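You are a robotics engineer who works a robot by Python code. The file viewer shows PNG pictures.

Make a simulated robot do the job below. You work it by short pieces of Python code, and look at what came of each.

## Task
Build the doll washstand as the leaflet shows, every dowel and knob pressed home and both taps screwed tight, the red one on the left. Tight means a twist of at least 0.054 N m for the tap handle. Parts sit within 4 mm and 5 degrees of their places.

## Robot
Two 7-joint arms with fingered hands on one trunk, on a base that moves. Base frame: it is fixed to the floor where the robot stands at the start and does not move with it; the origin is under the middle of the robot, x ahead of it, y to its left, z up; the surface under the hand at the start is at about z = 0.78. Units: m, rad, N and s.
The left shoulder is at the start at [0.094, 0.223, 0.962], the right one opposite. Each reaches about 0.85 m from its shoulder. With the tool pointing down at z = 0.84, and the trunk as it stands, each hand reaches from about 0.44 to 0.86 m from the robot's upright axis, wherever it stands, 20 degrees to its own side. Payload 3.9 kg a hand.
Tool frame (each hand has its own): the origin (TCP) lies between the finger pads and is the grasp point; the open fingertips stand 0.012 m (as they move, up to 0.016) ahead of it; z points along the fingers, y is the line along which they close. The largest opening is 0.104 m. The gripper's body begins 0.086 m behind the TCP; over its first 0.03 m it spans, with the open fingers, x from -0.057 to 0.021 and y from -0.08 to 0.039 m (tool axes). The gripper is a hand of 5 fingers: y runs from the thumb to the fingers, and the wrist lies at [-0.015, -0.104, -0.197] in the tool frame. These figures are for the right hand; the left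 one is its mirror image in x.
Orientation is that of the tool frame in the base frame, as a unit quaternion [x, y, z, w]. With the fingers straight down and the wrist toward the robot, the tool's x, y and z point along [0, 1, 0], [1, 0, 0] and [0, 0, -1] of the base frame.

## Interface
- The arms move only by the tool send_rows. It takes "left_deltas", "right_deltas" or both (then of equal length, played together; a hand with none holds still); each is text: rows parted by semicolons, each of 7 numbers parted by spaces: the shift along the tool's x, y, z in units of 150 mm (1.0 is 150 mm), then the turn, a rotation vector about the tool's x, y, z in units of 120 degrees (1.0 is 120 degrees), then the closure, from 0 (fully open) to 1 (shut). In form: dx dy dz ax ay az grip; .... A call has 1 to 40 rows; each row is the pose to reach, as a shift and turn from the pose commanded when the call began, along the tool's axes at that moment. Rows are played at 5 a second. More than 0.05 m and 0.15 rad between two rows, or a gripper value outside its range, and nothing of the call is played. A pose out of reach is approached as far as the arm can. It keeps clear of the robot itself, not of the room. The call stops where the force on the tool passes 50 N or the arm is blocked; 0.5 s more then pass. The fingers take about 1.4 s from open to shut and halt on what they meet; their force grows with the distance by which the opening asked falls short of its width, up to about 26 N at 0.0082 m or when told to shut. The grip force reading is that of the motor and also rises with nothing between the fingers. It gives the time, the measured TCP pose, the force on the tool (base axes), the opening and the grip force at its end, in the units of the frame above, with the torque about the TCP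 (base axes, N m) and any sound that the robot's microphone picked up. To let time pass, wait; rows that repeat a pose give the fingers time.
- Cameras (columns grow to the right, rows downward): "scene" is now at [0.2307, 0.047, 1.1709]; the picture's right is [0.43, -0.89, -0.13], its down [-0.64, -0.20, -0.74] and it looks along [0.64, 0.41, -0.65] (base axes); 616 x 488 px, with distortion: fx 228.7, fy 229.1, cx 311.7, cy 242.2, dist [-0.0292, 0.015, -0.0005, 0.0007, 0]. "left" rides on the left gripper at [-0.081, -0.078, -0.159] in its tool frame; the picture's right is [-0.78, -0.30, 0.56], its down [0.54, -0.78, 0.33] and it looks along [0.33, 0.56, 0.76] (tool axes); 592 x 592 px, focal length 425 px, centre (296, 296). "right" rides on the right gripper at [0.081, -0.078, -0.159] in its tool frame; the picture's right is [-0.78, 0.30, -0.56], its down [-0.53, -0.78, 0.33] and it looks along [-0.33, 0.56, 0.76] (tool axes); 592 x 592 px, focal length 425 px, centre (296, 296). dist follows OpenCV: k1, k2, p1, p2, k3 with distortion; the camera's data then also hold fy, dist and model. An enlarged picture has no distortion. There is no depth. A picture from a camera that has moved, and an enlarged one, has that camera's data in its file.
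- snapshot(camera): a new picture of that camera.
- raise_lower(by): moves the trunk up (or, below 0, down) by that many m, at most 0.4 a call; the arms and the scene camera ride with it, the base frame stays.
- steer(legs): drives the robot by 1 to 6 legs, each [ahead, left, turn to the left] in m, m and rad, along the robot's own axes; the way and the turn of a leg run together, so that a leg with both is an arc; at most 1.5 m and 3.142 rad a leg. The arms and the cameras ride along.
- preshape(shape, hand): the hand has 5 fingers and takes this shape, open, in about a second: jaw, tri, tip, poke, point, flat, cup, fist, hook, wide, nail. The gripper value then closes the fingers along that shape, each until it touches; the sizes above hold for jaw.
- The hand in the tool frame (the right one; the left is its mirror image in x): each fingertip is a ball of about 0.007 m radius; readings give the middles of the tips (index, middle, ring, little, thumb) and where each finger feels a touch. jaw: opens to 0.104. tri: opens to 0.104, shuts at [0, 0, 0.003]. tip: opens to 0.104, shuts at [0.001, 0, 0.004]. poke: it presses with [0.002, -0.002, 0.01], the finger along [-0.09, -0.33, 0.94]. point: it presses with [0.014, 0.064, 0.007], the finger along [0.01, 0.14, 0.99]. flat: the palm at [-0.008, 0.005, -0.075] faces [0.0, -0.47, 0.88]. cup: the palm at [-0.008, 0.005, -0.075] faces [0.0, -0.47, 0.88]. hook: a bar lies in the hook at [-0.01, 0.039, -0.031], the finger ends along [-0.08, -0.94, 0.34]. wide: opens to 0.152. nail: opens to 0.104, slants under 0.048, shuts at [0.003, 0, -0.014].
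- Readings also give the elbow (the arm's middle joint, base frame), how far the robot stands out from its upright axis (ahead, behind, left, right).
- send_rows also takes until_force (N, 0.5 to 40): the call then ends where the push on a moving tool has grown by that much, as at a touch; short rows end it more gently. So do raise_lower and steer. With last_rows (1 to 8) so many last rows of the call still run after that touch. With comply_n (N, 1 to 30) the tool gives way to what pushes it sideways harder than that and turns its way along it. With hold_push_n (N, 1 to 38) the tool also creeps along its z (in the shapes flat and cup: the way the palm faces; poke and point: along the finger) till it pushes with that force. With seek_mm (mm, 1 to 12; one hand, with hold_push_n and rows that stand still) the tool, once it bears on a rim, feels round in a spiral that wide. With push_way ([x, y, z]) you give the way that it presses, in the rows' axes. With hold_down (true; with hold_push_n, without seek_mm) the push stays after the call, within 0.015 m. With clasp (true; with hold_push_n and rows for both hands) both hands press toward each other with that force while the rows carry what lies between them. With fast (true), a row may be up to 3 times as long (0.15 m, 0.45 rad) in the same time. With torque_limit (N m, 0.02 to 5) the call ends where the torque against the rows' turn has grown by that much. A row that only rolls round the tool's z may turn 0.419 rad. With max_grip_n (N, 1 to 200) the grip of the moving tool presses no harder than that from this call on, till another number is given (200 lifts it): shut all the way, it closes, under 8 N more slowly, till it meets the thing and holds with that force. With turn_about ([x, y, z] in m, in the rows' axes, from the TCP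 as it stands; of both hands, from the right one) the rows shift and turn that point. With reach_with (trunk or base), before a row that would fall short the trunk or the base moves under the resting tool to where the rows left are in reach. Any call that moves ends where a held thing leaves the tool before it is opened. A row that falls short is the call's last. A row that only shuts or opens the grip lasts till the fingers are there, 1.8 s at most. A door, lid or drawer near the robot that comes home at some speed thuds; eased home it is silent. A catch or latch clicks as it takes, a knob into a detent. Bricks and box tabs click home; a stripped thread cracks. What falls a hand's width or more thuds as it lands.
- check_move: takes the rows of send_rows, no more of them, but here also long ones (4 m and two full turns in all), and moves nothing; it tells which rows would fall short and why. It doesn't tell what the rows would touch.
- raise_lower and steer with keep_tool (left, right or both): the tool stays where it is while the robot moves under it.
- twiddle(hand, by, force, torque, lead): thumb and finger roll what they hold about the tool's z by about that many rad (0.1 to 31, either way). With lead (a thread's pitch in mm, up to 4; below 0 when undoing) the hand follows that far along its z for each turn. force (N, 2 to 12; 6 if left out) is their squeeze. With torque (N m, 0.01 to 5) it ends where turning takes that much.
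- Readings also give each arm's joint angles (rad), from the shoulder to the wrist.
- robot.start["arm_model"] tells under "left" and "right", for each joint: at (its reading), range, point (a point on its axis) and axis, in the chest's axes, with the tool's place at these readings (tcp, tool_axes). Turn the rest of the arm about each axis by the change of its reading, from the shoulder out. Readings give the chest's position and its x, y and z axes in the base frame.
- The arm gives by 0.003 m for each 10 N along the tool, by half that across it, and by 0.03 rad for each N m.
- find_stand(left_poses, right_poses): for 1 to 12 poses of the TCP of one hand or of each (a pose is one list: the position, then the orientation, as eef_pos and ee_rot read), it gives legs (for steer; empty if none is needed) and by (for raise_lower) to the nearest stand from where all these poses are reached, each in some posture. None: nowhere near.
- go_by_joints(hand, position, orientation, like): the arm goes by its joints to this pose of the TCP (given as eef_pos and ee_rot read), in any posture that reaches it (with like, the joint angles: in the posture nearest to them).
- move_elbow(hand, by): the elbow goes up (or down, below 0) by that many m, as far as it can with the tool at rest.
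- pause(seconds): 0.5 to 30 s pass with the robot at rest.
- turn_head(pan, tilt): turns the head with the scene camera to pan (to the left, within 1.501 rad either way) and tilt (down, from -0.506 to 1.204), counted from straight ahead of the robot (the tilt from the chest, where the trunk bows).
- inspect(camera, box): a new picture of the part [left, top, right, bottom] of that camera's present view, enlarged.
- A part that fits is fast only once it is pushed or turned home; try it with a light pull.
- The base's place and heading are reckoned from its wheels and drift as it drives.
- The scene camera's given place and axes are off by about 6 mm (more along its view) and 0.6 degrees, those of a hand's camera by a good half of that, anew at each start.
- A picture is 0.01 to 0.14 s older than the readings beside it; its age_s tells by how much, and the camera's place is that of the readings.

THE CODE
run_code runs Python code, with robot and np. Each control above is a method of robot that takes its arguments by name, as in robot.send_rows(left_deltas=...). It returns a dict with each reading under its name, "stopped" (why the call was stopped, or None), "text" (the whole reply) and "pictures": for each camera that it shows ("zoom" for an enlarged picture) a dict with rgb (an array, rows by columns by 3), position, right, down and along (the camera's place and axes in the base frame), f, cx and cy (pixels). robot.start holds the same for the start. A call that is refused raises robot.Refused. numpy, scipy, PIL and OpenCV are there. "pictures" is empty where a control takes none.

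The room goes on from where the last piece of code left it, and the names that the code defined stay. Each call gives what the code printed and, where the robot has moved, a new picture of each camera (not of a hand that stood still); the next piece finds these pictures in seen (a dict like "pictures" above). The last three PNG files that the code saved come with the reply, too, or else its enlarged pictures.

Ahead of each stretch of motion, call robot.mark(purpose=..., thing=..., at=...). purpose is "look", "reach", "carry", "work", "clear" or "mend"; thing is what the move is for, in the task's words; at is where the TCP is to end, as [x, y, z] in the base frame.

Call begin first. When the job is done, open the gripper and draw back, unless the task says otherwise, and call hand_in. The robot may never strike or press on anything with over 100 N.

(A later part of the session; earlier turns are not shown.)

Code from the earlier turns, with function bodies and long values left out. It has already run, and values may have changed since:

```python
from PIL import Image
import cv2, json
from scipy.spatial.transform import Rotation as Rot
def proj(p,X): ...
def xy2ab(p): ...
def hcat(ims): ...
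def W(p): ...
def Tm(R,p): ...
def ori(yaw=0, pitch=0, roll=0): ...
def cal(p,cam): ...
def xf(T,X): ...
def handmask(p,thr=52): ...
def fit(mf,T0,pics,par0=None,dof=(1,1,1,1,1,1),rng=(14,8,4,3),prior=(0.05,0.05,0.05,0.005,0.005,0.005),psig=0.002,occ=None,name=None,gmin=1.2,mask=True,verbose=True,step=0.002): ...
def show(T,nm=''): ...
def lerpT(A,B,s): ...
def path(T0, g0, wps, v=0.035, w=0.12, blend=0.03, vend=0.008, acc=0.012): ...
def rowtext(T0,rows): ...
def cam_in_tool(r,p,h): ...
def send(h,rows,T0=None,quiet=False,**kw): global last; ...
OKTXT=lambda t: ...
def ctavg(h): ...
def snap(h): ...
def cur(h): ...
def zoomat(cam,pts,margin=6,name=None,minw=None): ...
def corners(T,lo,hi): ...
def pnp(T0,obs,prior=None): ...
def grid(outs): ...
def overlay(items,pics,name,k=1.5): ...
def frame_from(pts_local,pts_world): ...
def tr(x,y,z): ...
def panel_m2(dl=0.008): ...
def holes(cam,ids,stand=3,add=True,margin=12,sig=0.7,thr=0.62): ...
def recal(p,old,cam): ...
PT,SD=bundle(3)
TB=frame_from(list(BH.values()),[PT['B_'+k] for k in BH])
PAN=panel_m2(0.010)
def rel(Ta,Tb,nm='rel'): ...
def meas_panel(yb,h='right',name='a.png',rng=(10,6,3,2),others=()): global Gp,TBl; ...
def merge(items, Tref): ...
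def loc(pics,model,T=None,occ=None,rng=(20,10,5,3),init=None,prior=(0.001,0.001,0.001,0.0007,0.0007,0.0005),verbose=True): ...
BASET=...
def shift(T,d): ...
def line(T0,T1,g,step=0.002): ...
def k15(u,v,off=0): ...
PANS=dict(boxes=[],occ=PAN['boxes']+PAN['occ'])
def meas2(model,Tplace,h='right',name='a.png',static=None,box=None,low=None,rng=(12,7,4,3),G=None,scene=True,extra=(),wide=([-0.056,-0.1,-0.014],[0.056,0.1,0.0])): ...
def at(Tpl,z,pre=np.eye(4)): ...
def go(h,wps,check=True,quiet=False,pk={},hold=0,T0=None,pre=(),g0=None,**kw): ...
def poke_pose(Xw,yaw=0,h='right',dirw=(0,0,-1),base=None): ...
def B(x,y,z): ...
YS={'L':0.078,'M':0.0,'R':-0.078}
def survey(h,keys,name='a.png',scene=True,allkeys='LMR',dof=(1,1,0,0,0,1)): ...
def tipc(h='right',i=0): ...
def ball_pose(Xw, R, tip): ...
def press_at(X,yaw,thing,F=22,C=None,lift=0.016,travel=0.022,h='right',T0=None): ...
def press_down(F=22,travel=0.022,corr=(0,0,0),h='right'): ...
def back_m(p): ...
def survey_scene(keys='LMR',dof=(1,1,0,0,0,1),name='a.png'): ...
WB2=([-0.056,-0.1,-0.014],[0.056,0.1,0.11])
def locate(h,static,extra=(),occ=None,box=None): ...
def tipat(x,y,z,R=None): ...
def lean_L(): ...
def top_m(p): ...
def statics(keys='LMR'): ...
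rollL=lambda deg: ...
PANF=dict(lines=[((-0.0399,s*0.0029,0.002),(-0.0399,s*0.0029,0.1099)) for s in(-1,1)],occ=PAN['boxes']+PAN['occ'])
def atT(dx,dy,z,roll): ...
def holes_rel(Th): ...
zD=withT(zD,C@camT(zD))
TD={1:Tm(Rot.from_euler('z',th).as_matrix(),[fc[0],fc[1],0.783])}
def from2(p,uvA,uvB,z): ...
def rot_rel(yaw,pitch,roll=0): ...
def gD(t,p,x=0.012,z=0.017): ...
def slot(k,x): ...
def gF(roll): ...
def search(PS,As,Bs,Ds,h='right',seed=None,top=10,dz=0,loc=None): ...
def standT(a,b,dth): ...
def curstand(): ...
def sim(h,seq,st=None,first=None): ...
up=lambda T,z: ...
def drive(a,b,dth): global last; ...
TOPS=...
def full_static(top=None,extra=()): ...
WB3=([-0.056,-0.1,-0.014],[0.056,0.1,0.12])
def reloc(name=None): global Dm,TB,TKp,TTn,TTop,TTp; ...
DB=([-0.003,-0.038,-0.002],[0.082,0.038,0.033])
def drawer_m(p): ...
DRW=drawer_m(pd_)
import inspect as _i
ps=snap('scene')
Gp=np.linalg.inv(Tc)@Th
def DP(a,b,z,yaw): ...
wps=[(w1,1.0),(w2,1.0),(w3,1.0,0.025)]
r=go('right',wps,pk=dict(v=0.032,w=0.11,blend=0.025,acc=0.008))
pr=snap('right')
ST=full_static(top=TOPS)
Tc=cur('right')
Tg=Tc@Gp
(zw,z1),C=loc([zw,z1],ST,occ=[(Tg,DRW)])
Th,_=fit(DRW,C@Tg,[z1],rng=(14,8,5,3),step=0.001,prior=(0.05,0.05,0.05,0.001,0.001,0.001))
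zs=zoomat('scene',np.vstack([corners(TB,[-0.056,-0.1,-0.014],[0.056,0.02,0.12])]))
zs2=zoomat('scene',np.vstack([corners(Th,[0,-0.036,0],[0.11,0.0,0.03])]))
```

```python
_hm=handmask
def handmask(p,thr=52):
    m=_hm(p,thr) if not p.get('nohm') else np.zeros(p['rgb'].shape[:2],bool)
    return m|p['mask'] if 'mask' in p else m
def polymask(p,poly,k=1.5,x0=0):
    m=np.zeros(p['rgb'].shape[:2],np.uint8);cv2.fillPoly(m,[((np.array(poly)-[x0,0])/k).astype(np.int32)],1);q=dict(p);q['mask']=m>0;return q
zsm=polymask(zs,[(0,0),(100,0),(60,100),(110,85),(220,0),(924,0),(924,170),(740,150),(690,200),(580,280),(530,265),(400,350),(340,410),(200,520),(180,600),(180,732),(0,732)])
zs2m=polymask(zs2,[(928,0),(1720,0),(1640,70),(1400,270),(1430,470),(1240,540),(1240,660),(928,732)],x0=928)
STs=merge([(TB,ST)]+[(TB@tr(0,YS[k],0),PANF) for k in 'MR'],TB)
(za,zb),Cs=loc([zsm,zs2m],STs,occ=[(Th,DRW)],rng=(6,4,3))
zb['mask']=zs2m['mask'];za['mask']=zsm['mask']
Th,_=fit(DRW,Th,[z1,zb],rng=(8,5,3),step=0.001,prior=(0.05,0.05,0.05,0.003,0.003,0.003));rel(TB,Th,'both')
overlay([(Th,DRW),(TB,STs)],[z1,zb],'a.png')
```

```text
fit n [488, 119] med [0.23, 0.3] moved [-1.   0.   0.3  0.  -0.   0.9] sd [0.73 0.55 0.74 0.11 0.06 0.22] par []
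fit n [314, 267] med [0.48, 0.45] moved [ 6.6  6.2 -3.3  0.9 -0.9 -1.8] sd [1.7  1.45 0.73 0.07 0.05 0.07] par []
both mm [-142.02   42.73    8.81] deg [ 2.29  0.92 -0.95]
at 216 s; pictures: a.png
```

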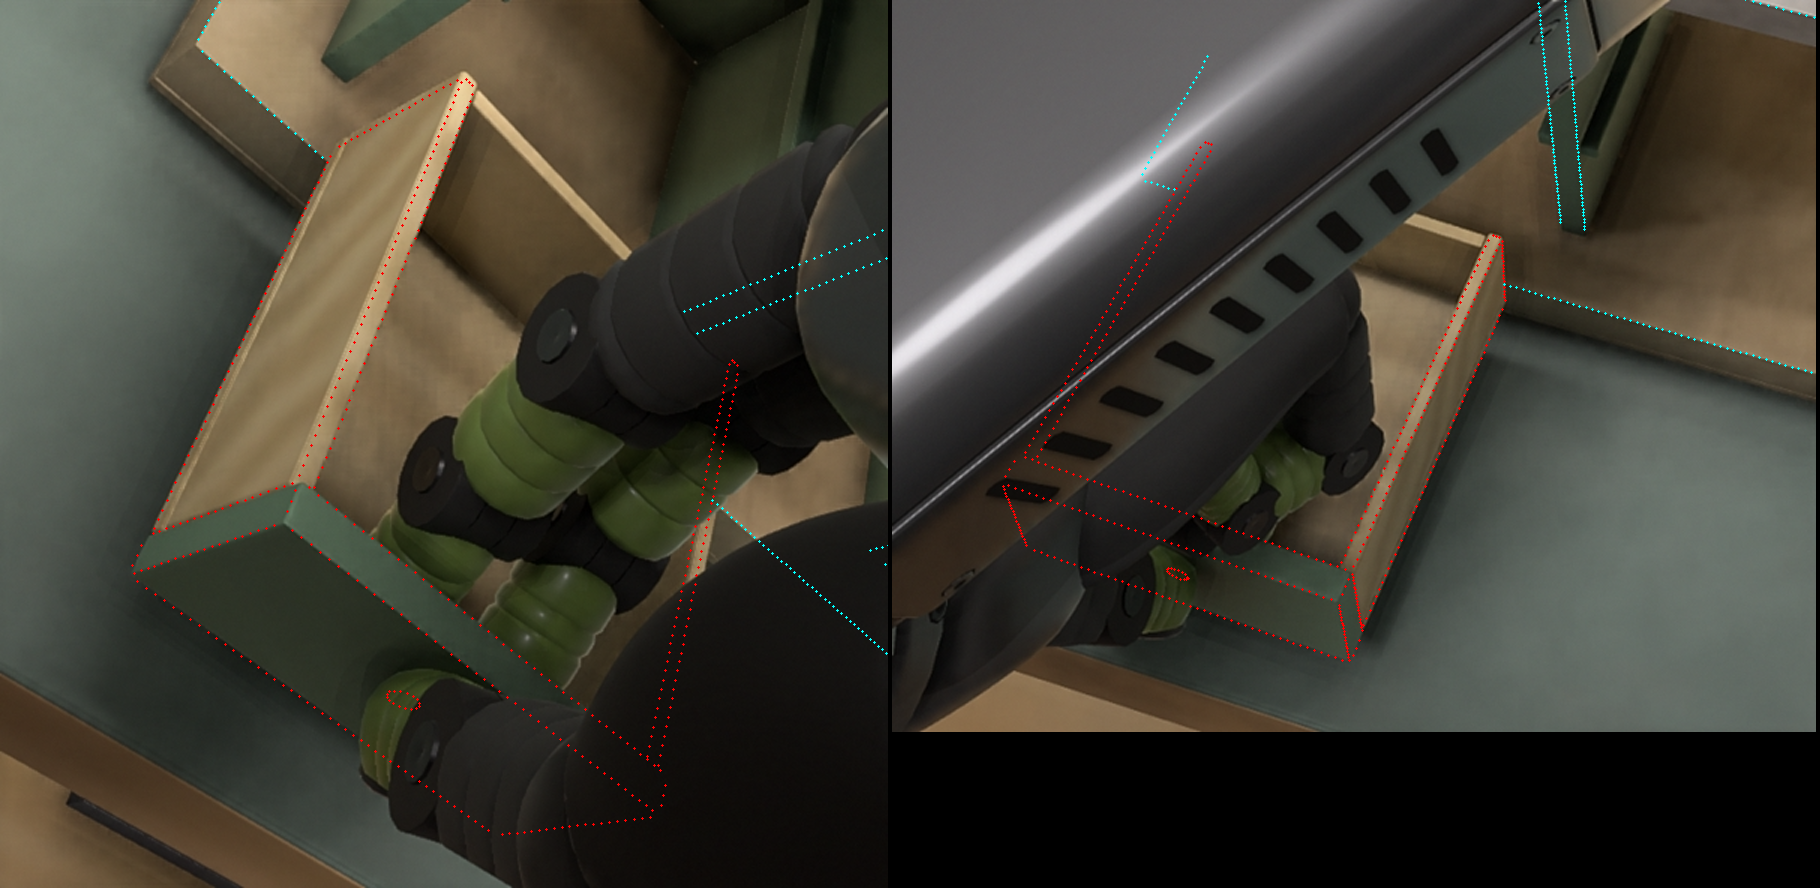

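```python
Gp=np.linalg.inv(C@Tc)@Th;Gi=np.linalg.inv(Gp)
T0=C@cur('right')
r=go('right',[(slot(0,-0.124)@tr(0,0,0.0005)@Gi,1.0,0.008)],T0=T0,until_force=4)
def measD(masks=None,static=None,name='a.png',sc=True,box=DB,sbox=([0,-0.036,0],[0.11,0.0,0.03]),model=None):
    model=model or DRW
    Tc=cur('right');Tg=Tc@Gp;st=static or ST
    zw=zoomat('right',corners(TB,*WB3));z1=zoomat('right',corners(Tg,*box))
    (zw,z1),C=loc([zw,z1],st,occ=[(Tg,model)],rng=(14,8,4,3))
    Th,_=fit(model,C@Tg,[z1],rng=(10,6,3),step=0.001,prior=(0.05,0.05,0.05,0.0004,0.0004,0.0004),occ=[(TB,st)]);rel(TB,Th,'hand');rel(TB,C@Tg,'pred')
    zs=zoomat('scene',np.vstack([corners(TB,[-0.056,-0.1,-0.014],[0.056,0.02,0.12])]))
    zs2=zoomat('scene',np.vstack([corners(Th,*sbox)]))
    overlay([(Th,model),(TB,STs),(TB@tr(0,YS['L'],0),PANF)],[z1,zs2],name)
    return Tc,C,Th,z1,zs,zs2
Tc,C,Th,z1,zs,zs2=measD()
```

```text
t 216.8 stopped: None base [-0.0352, 0.3633, 0.78]
right pos [0.2086, 0.645, 0.8234] ab [0.3617 0.5733 0.8234] q [0.613, 0.783, -0.033, 0.102] F [-0.6, 0.2, -1.0] M [0.01, 0.03, 0.0] open 0.0018 gf 8.0 j [1.738, -0.103, -1.81, 1.854, 1.23, -2.007, 2.395]
  > right_touch: [[0.0093, 0.0025, 0.0046], [-0.0105, 0.0034, 0.0036], -, -, [0.0005, -0.0035, 0.0031]]
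  > right joints allow a turn about the tool's z of: [0.698, -5.061]
   rows 3 err mm [ 0.4 -1.5 -0.4] mrad [ 0. -6.  6.]
fit n [633, 29] med [0.13, 0.05] moved [-0.3 -2.6  3.6 -0.4 -0.4 -0.2] sd [0.28 0.4  0.87 0.1  0.04 0.02] par []
fit n [334] med [0.52] moved [-19.2 -22.5  13.8  -0.1   0.    1.1] sd [1.5  2.3  1.32 0.23 0.16 0.23] par []
hand mm [-123.03   38.32    3.68] deg [-1.43 -1.19  0.25]
pred mm [-122.95   38.27    2.6 ] deg [-0.32  0.09 -0.56]
at 217 s; pictures: scene, right, a.png
```

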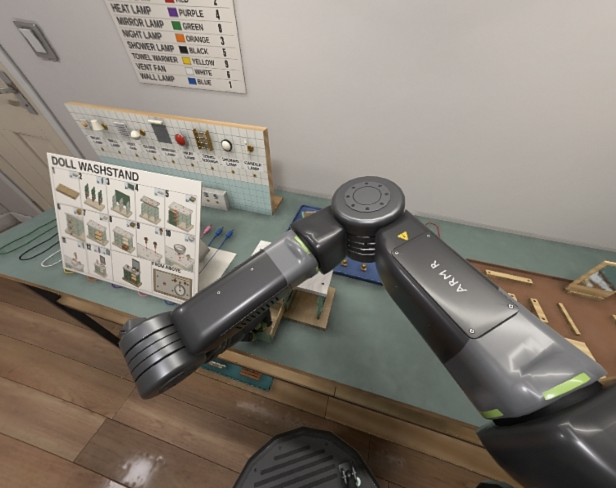

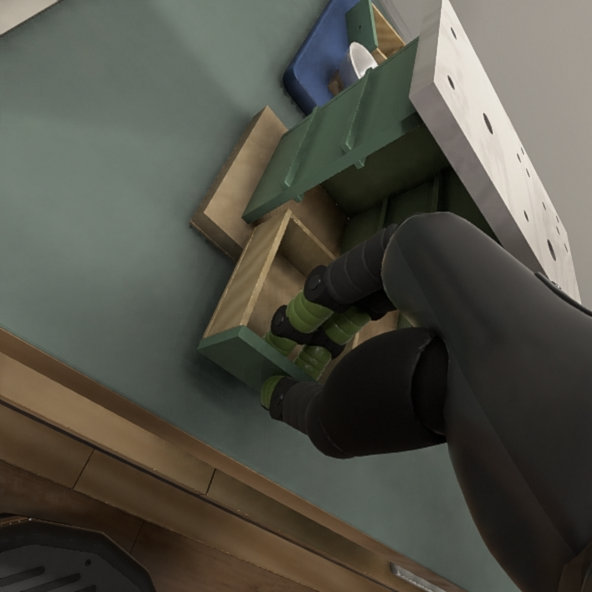

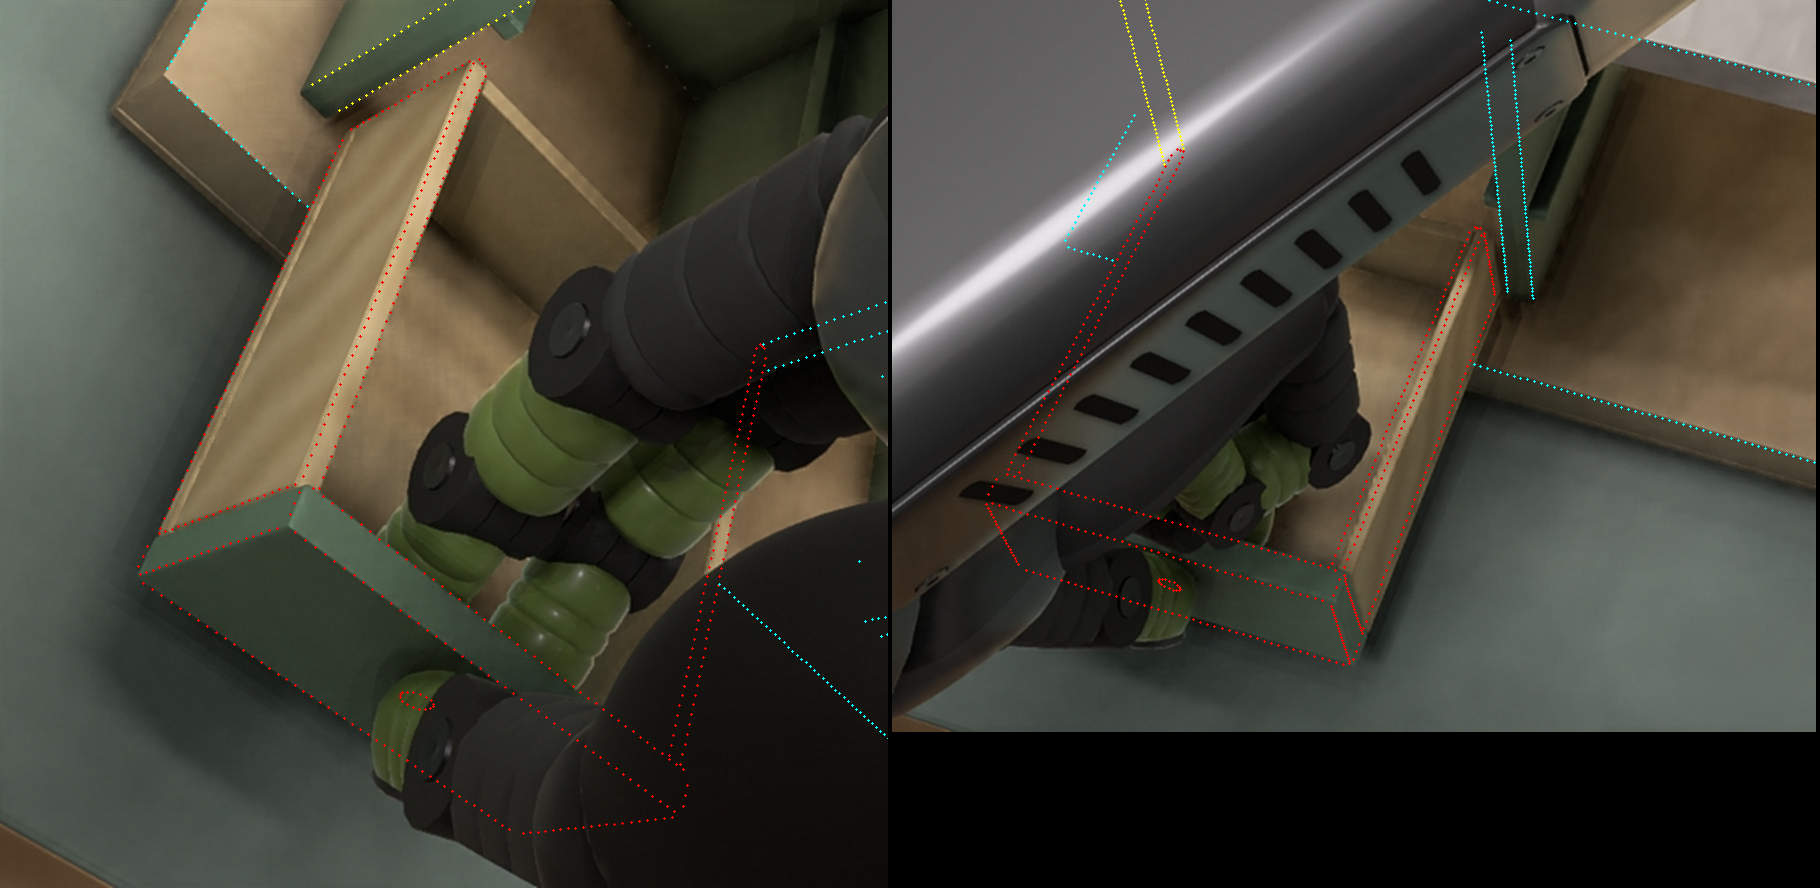

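```python
T0=C@cur('right')
Tt=slot(0,-0.1222)@tr(0,0.0002,0.0005)@Gi
r=send('right',[(Tt,1.0),(Tt,1.0)],T0,until_force=3)
Tc,C,Th,z1,zs,zs2=measD()
zz=zoomat('scene',corners(TB,[-0.05,-0.005,0],[-0.035,0.012,0.04]),name='b.png')
```

```text
t 217.4 stopped: None base [-0.0352, 0.3633, 0.78]
right pos [0.2094, 0.6436, 0.8242] ab [0.3621 0.5718 0.8242] q [0.61, 0.785, -0.028, 0.101] F [0.4, 0.7, -0.7] M [0.01, 0.01, -0.01] open 0.0018 gf 8.0 j [1.74, -0.101, -1.812, 1.862, 1.22, -2.004, 2.396]
  > right_touch: [[0.0086, 0.0028, 0.0045], [-0.0107, 0.0036, 0.003], -, -, [-0.0004, -0.0026, 0.0036]]
  > right joints allow a turn about the tool's z of: [0.698, -5.061]
fit n [643, 29] med [0.14, 0.06] moved [ 0.1 -2.2  1.7 -0.5  0.1  1.2] sd [0.27 0.4  0.86 0.1  0.04 0.02] par []
fit n [333] med [0.54] moved [-20.1 -23.   14.4  -0.1   0.    1.1] sd [1.51 2.23 1.34 0.23 0.16 0.23] par []
hand mm [-122.72   39.03    3.56] deg [-0.98 -1.56  0.83]
pred mm [-122.66   39.01    2.49] deg [ 0.18 -0.25 -0.  ]
at 217 s; pictures: scene, a.png, b.png
```

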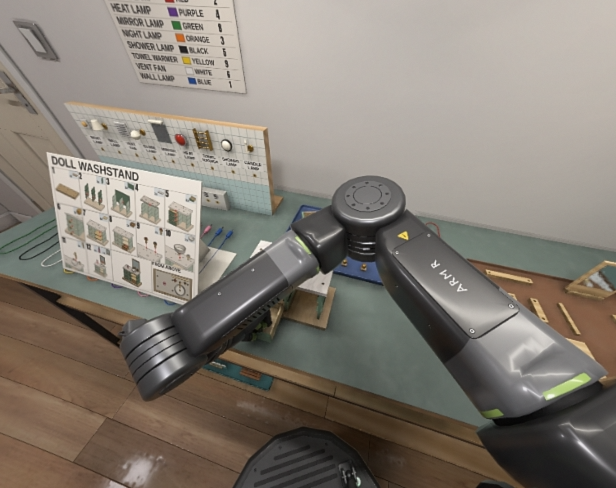

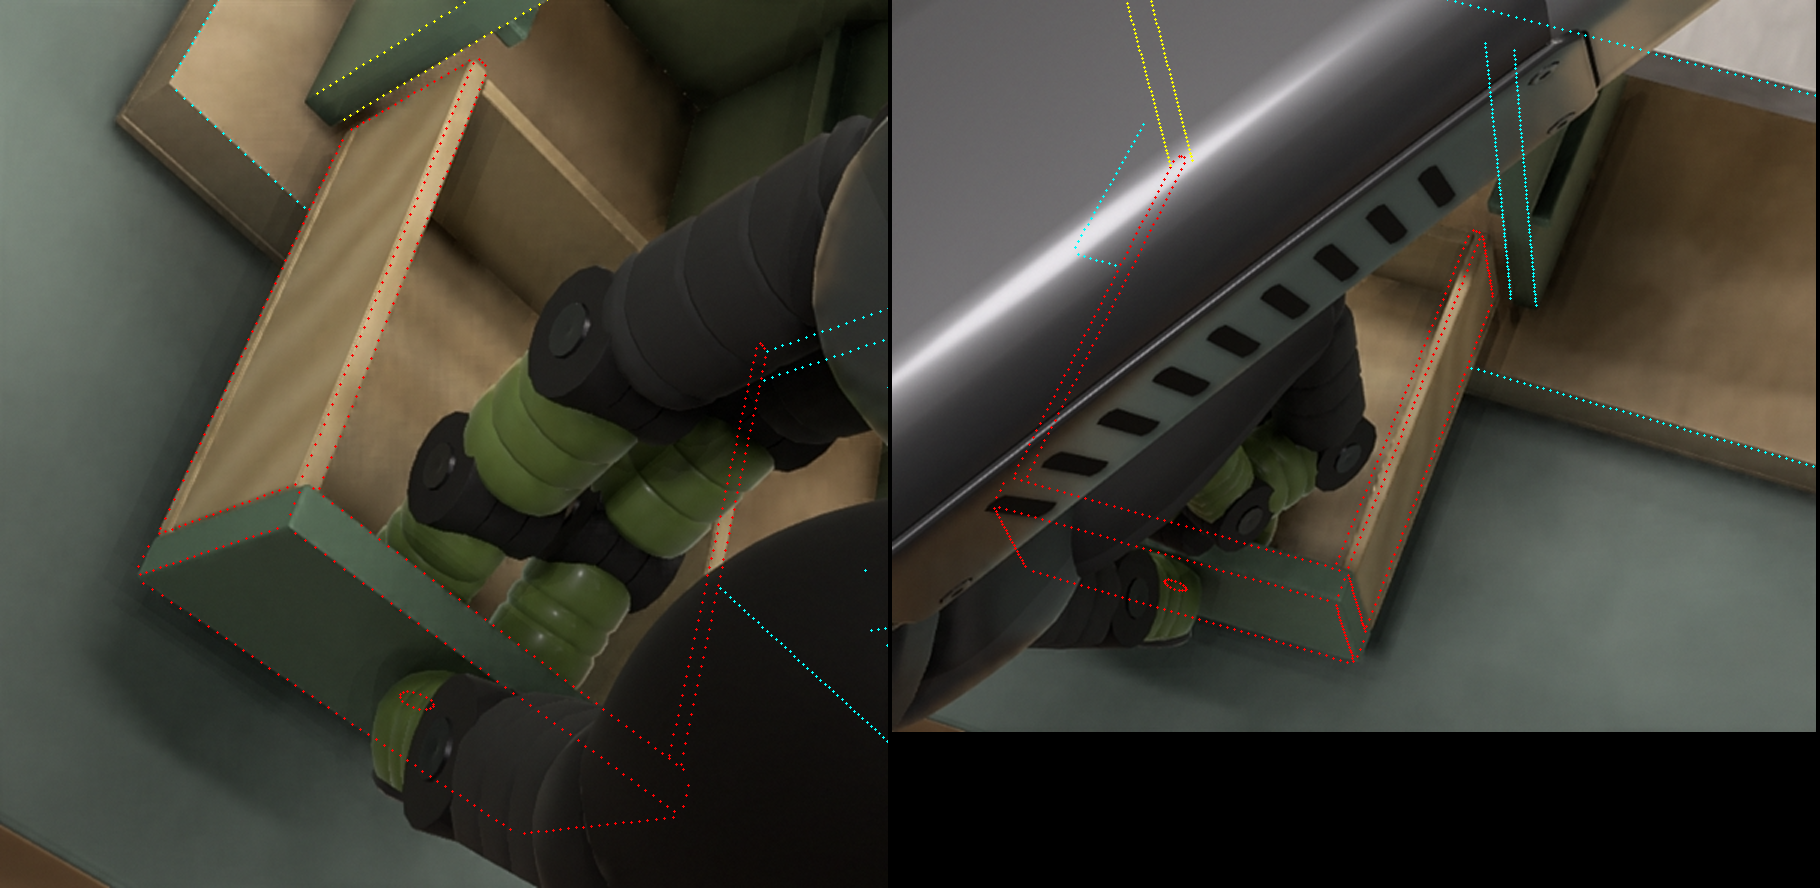

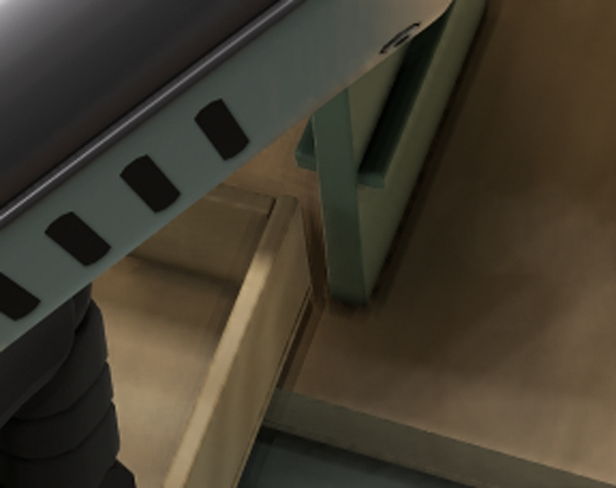

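```python
T0=C@cur('right')
Ta=slot(0,-0.110)@tr(0,0.0002,0.0003)@Gi;Tb=slot(0,-0.087)@tr(0,0.0002,-0.0005)@Gi
r=send('right',line(T0,Ta,1.0,0.003)+line(Ta,Tb,1.0,0.005),T0,until_force=3)
Tc,C,Th,z1,zs,zs2=measD()
```

```text
t 219.9 stopped: None base [-0.0352, 0.3633, 0.78]
right pos [0.2419, 0.6552, 0.8225] ab [0.3965 0.575  0.8225] q [0.61, 0.785, -0.028, 0.101] F [-0.3, 0.5, 0.0] M [0.02, 0.02, 0.01] open 0.0026 gf 7.9 j [1.756, -0.026, -1.82, 1.847, 1.175, -1.963, 2.306]
  > right_touch: [[0.0094, 0.0027, 0.004], [-0.0103, 0.003, 0.0027], -, -, [-0.0001, -0.0032, 0.0029]]
  > right joints allow a turn about the tool's z of: [0.873, -4.887]
fit n [564, 51] med [0.16, 0.15] moved [ 0.4 -2.8  3.8  0.6  0.1  0.1] sd [0.32 0.47 0.88 0.1  0.04 0.03] par []
fit n [224] med [0.29] moved [-10.3   7.4  -4.9   1.   -1.3  -1.5] sd [1.96 3.93 2.55 0.35 0.23 0.36] par []
hand mm [-86.36  38.33  -0.39] deg [-0.46  0.21 -0.33]
pred mm [-87.41  39.6    1.11] deg [ 0.13 -0.21 -0.05]
at 220 s; pictures: scene, right, a.png
```

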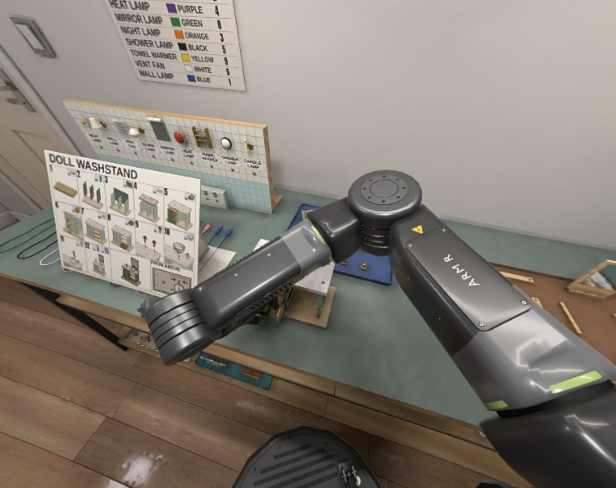

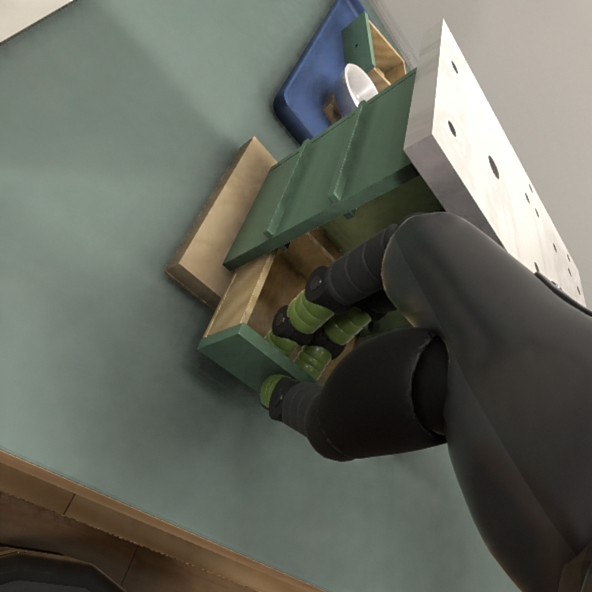

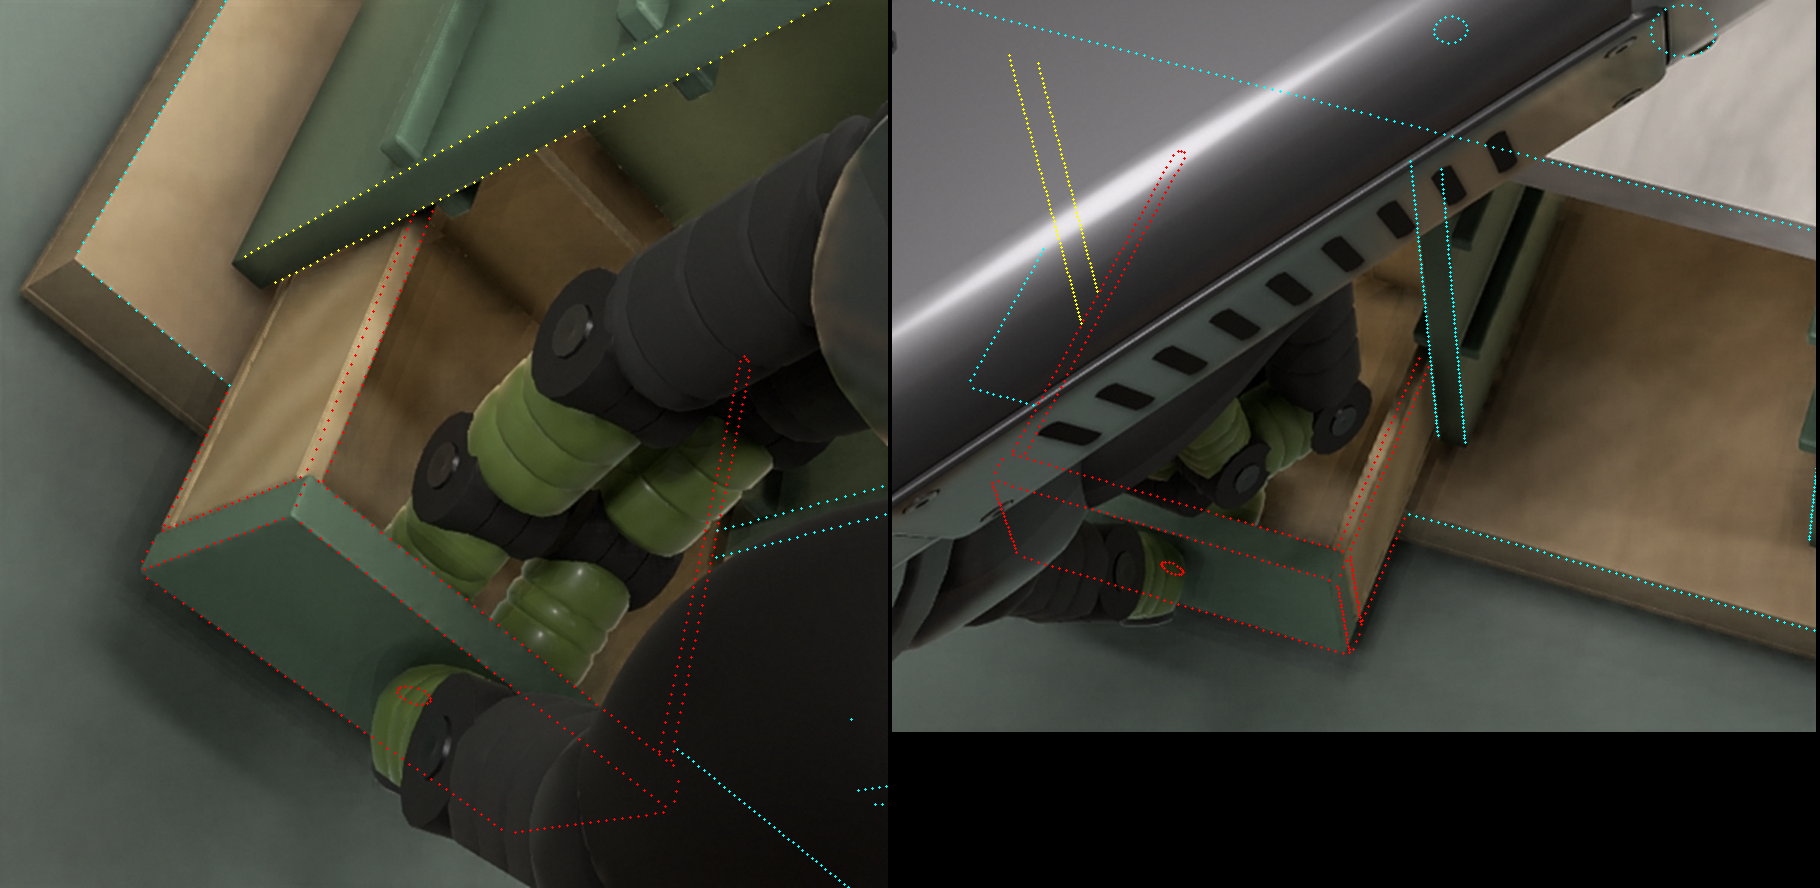

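```python
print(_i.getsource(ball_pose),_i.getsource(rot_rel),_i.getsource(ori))
MID=np.array([-0.009,0.0085,0.004])
def pushpose(x,y,z,yaw=90,pitch=42,tip=MID):
    R=TB[:3,:3]@rot_rel(yaw,pitch);X=B(x-0.007,y,z);return Tm(R,X-R@tip)
T0=C@cur('right');Ci=np.linalg.inv(C)
for yaw,pit in [(90,42),(70,45),(60,48),(45,50)]:
    seq=[shift(T0,[0,0,0.022]),shift(pushpose(-0.115,0.039,0.05,yaw*0.6,pit*0.5),[0,0,0]),pushpose(-0.097,0.039,0.021,yaw,pit),pushpose(-0.039,0.039,0.021,yaw,pit)]
    print(yaw,pit,sim('right',[Ci@t for t in seq]))
show(TD[3]);show(TD[1]);print(gD(90,38))
```

```text
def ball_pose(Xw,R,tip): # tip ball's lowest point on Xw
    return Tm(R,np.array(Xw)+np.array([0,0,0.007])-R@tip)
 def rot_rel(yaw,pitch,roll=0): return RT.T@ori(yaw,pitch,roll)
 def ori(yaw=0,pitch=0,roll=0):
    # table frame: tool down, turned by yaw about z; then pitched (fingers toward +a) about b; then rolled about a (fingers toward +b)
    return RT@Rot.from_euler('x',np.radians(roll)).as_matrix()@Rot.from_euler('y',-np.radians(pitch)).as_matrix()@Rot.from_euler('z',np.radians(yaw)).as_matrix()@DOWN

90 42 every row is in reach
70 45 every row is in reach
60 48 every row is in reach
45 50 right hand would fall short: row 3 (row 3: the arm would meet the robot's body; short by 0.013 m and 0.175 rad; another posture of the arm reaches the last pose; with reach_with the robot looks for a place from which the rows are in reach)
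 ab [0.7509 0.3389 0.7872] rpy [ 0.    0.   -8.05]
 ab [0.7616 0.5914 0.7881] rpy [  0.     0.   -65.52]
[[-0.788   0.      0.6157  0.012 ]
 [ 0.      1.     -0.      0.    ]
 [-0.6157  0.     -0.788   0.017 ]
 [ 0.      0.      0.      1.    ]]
at 220 s; pictures: scene
```

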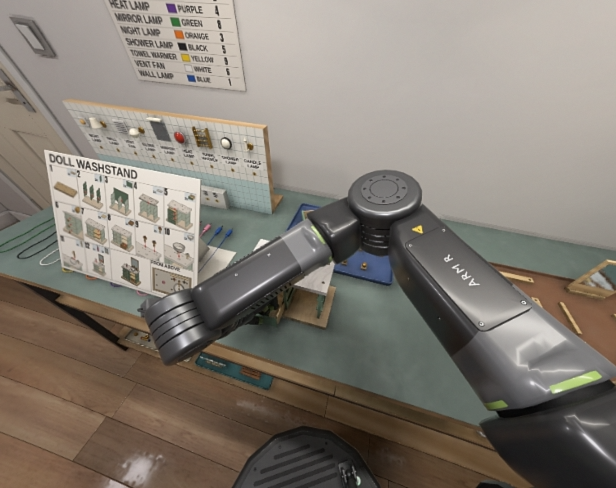

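```python
def rotat(T,axis,deg,pt=None):
    pt=T[:3,3] if pt is None else pt;R=Rot.from_rotvec(np.array(axis)*np.radians(deg)).as_matrix();return Tm(R@T[:3,:3],pt+R@(T[:3,3]-pt))
MID=np.array([-0.0095,0.014,0.004])
T0=C@cur('right')
w1=shift(rotat(T0,TB[:3,1],-12),[-0.001,0,0.023])
w2=Tm(TB[:3,:3]@rot_rel(45,28),B(-0.121,0.032,0.047))
w3=pushpose(-0.098,0.039,0.021,tip=MID)
print(np.linalg.inv(TB)@w3)
robot.mark(purpose='work',thing='first drawer',at=list(map(float,pushpose(-0.039,0.039,0.021,tip=MID)[:3,3])))
r=go('right',[(w1,0.87,0.012),(w2,0.87,0.02),(w3,0.87,0.02)],T0=T0,pre=[(T0,0.87),(T0,0.87)],pk=dict(blend=0.008,w=0.13))
print(r['right_fingertips'])
zs=zoomat('scene',corners(TB,[-0.13,-0.1,-0.014],[0.056,0.1,0.12]),name='s.png')
```

```text
[[-0.7431  0.      0.6691 -0.1147]
 [ 0.      1.      0.      0.025 ]
 [-0.6691  0.     -0.7431  0.0176]
 [ 0.      0.      0.      1.    ]]
t 224.9 stopped: None base [-0.0352, 0.3633, 0.78]
right pos [0.2177, 0.6314, 0.8135] ab [0.3671 0.5579 0.8135] q [-0.12, 0.926, 0.043, 0.356] F [-0.1, 1.1, -0.7] M [0.02, 0.02, -0.03] open 0.0139 gf 0.1 j [1.864, 0.058, -2.124, 2.339, 0.471, -1.569, 1.227]
  > right joints allow a turn about the tool's z of: [0.524, -2.618]
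   rows 17 err mm [-0.5 -0.8  1.1] mrad [ -4.   0. -10.]
[[0.0089, 0.0138, 0.0039], [-0.0082, 0.0134, 0.0044], [-0.0246, -0.0066, -0.0546], [-0.0366, -0.0083, -0.0618], [0.0004, -0.0145, 0.0026]]
at 225 s; pictures: scene, right, s.png
```

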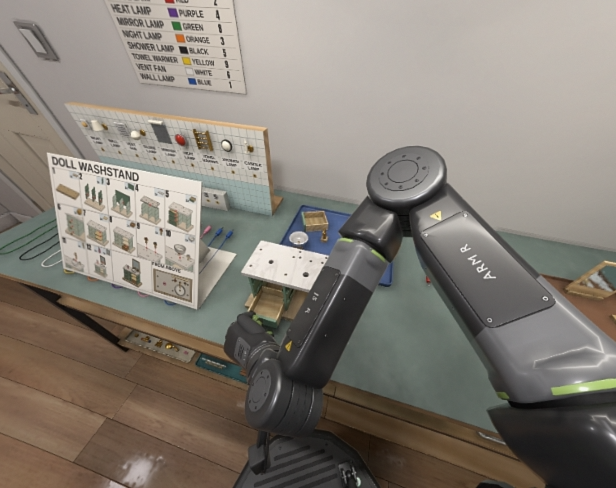

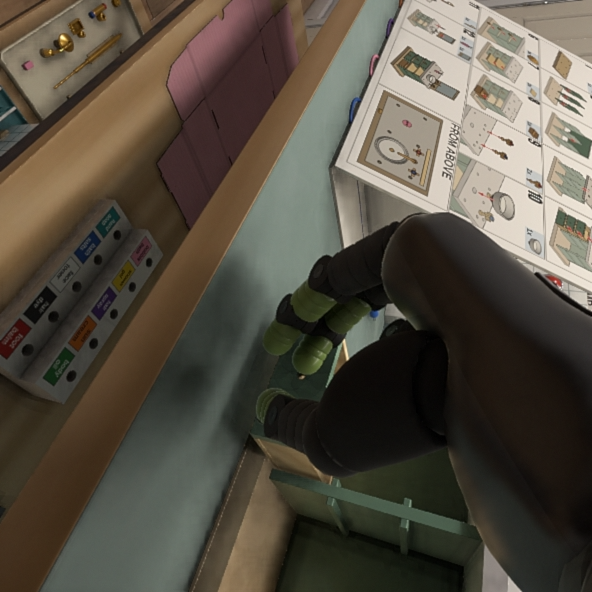

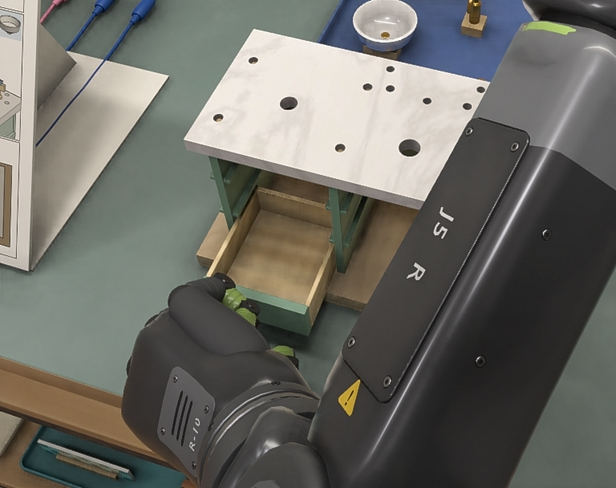

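```python
zw=zoomat('right',corners(TB,*WB3))
T0=C@cur('right')
Ta=pushpose(-0.075,0.039,0.0235,tip=MID);Tb=pushpose(-0.0405,0.039,0.0235,tip=MID)
r=send('right',line(T0,Ta,0.87,0.006)+line(Ta,Tb,0.87,0.005),T0,until_force=2.5)
print(r['right_fingertips'])
zs=zoomat('scene',corners(TB,[-0.08,-0.1,-0.014],[0.056,0.1,0.12]),name='s.png')
zr=zoomat('right',corners(TB,[-0.06,-0.01,-0.014],[-0.03,0.09,0.05]),name='r.png')
```

```text
t 227.9 stopped: None base [-0.0352, 0.3633, 0.78]
right pos [0.2743, 0.6464, 0.816] ab [0.4257 0.5584 0.816 ] q [-0.116, 0.927, 0.045, 0.355] F [-1.2, -0.2, -0.5] M [0.01, 0.02, 0.0] open 0.0145 gf 0.1 j [1.778, 0.309, -2.039, 2.3, 0.382, -1.457, 0.979]
  > right_touch: [-, [-0.0132, 0.0117, 0.0127], -, -, -]
  > right joints allow a turn about the tool's z of: [0.698, -3.142]
[[0.0089, 0.0138, 0.0039], [-0.0082, 0.0134, 0.0044], [-0.0246, -0.0066, -0.0546], [-0.0366, -0.0083, -0.0618], [0.0004, -0.0145, 0.0026]]
at 228 s; pictures: scene, right, s.png, r.png
```

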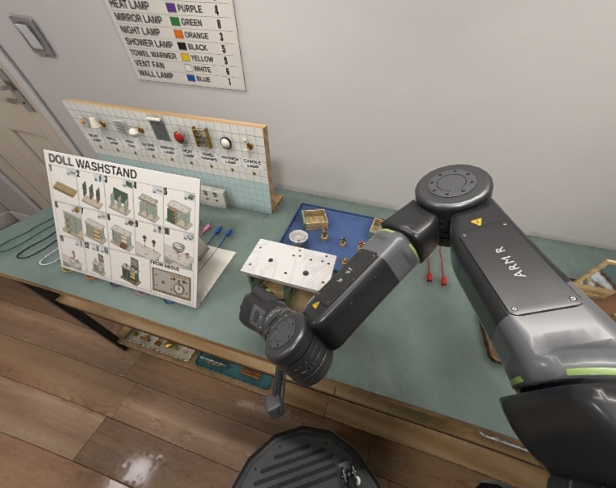

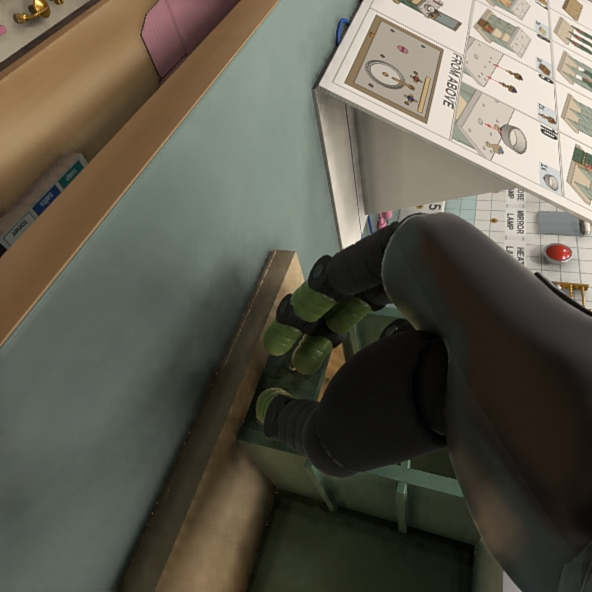

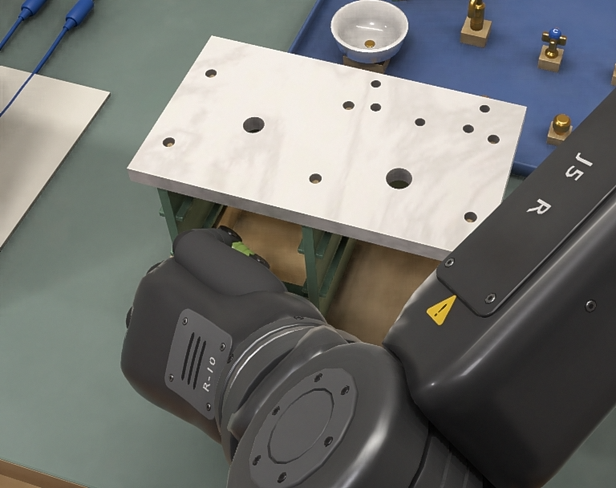

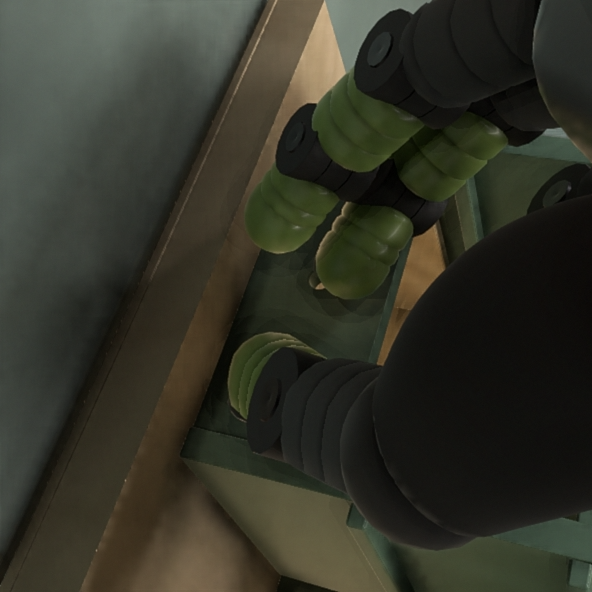

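```python
print({k:xy2ab(v) for k,v in PT.items()})
z=zoomat('scene',[W([0.70,0.33,0.78]),W([0.70,0.33,0.86]),W([0.80,0.30,0.82]),W([0.75,0.38,0.82])],name='s.png')
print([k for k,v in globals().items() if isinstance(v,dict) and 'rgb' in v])
```

```text
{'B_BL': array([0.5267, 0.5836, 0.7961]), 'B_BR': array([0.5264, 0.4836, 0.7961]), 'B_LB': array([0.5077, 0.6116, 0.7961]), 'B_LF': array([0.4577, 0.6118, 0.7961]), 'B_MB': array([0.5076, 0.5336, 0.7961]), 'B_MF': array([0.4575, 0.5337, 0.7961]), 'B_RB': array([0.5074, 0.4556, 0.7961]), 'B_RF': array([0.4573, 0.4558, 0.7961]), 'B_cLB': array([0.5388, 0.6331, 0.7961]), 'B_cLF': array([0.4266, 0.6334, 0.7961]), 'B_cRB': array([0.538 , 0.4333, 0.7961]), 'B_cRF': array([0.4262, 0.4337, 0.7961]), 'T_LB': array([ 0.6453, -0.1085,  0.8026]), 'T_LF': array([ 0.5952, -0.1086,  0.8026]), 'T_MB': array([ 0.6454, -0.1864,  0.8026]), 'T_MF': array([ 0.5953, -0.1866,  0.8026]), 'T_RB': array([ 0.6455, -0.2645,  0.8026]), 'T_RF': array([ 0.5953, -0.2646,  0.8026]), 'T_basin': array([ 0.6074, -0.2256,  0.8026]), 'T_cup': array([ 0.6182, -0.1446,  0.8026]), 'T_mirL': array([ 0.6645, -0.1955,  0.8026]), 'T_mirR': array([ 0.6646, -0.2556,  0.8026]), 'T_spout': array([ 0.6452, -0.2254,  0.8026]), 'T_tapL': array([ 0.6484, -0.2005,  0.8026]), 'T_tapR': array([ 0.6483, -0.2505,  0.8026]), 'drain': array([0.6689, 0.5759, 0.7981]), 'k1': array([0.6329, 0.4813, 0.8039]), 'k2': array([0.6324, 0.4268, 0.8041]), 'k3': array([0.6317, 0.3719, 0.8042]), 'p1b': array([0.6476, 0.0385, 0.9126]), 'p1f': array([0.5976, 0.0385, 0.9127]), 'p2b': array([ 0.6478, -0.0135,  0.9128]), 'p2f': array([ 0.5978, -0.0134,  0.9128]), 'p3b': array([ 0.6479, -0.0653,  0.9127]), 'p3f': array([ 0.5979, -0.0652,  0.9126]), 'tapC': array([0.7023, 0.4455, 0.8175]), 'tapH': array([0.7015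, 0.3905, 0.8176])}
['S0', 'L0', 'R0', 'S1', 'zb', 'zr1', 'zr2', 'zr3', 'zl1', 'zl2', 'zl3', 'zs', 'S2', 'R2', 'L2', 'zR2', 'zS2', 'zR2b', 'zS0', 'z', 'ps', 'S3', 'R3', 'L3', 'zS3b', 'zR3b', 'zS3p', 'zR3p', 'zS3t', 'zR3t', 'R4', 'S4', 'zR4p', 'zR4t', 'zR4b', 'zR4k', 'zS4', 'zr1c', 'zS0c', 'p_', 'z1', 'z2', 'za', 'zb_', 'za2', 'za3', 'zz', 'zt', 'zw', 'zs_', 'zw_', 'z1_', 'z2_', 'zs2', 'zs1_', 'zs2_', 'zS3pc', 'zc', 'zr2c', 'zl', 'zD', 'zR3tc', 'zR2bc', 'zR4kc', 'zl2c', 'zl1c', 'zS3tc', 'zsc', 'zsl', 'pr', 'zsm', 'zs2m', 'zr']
at 228 s; pictures: s.png
```

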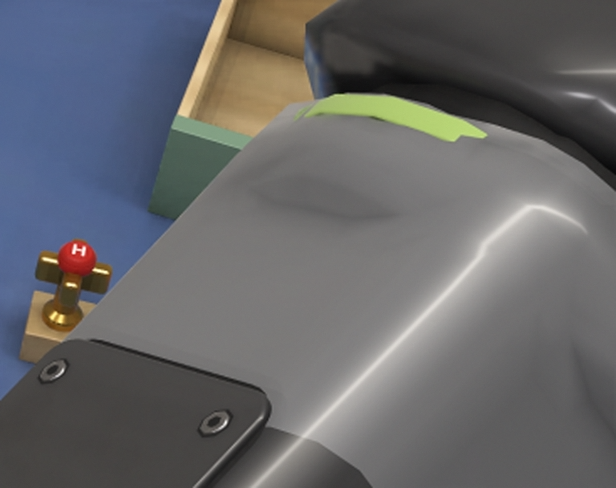

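```python
outs=[]
for p in [cal(ps,'scene'),zD]:
    pts=np.array([W([0.7007,0.3355,z]) for z in np.arange(0.787,0.86,0.01)]);uv=proj(p,pts)
    lo=np.maximum(uv.min(0)-(20 if p is not zD else 60),0).astype(int);hi=(uv.max(0)+(20 if p is not zD else 60)).astype(int)
    c=p['rgb'][lo[1]:hi[1],lo[0]:hi[0]]
    if c.size==0: continue
    k=700/c.shape[0];im=cv2.resize(c,None,fx=k,fy=k,interpolation=cv2.INTER_CUBIC)
    for (u,v),z in zip(uv,np.arange(0.787,0.86,0.01)):
        q=(int((u-lo[0]+0.5)*k),int((v-lo[1]+0.5)*k));cv2.circle(im,q,3,(255,255,0),-1);cv2.putText(im,'%.3f'%z,(q[0]+70,q[1]),0,0.5,(255,255,0),1)
    outs.append(im)
Image.fromarray(hcat(outs)).save('a.png')
```

```text
at 228 s; pictures: a.png
```

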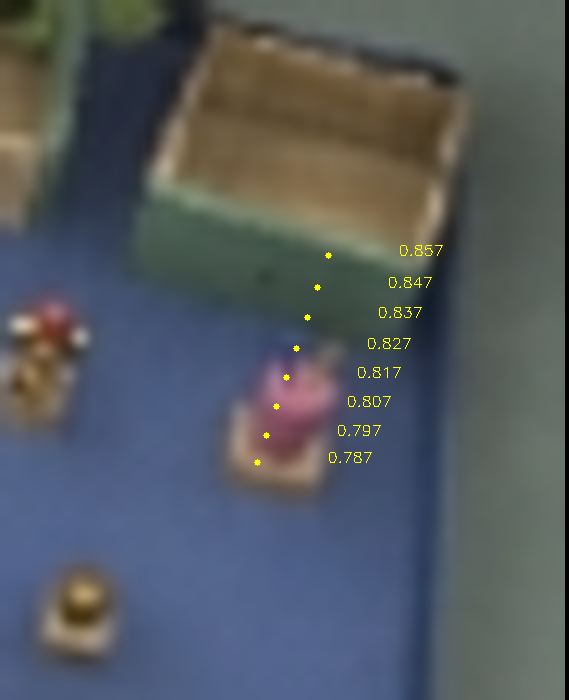

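```python
TD[3][2,3]=0.7865;TD[1][2,3]=0.7865
g3=gD(90,40,x=0.011,z=0.0195)
Tg=TD[3]@g3
robot.mark(purpose='reach',thing='second drawer',at=list(map(float,Tg[:3,3])))
T0=cur('right')
w1=shift(T0,[-0.028,0,0.012]);w2=shift(T0,[-0.028,-0.01,0.15]);w3=shift(Tg,[-0.17,0.09,0.16]);w4=shift(Tg,[-0.008,0,0.042])
wps=[(w1,0.87,0.02),(w2,0.7),(w3,0.3),(w4,0.14)]
rows=path(T0,0.87,wps,blend=0.025,acc=0.01)
for T,g in rows: print((xf(np.linalg.inv(TB),T[None,:3,3])[0]*1000).round(0),round(g,2),end=' | ')
r=go('right',wps,pk=dict(blend=0.025,acc=0.01))
print(r['right_fingertips'])
```

```text
[-68.  24.  25.] 0.87 | [-82.  24.  36.] 0.87 | [-84.  22.  61.] 0.83 | [-84.  20.  95.] 0.79 | [-84.  17. 130.] 0.75 | [-81.  13. 161.] 0.71 | [-59.  -1. 170.] 0.65 | [-29. -20. 170.] 0.59 | [  1. -38. 170.] 0.53 | [ 30. -57. 170.] 0.46 | [ 60. -75. 170.] 0.4 | [ 90. -94. 170.] 0.34 | [ 118. -110.  163.] 0.29 | [ 144. -125.  145.] 0.27 | [ 170. -139.  126.] 0.24 | [ 195. -153.  107.] 0.22 | [ 221. -168.   89.] 0.19 | [ 245. -181.   71.] 0.17 | [ 262. -190.   59.] 0.15 | [ 272. -196.   52.] 0.14 | t 232.4 stopped: None base [-0.0352, 0.3633, 0.78]
right pos [0.6468, 0.5134, 0.8509] ab [0.7537 0.3374 0.8509] q [-0.053, 0.936, 0.018, 0.347] F [1.1, -0.6, 0.3] M [0.0, -0.03, -0.02] open 0.089 gf 0.0 j [1.806, 1.229, -1.906, 1.81, 0.92, -0.539, -0.159]
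  > right joints allow a turn about the tool's z of: [2.269, -3.316]
   rows 20 err mm [ 1.8 -1.2  1.8] mrad [ 1. -9. -4.]
[[0.0085, 0.0502, 0.0044], [-0.0089, 0.0515, 0.0037], [-0.0246, -0.0066, -0.0546], [-0.0366, -0.0083, -0.0618], [-0.0003, -0.0526, 0.0031]]
at 232 s; pictures: scene, right
```

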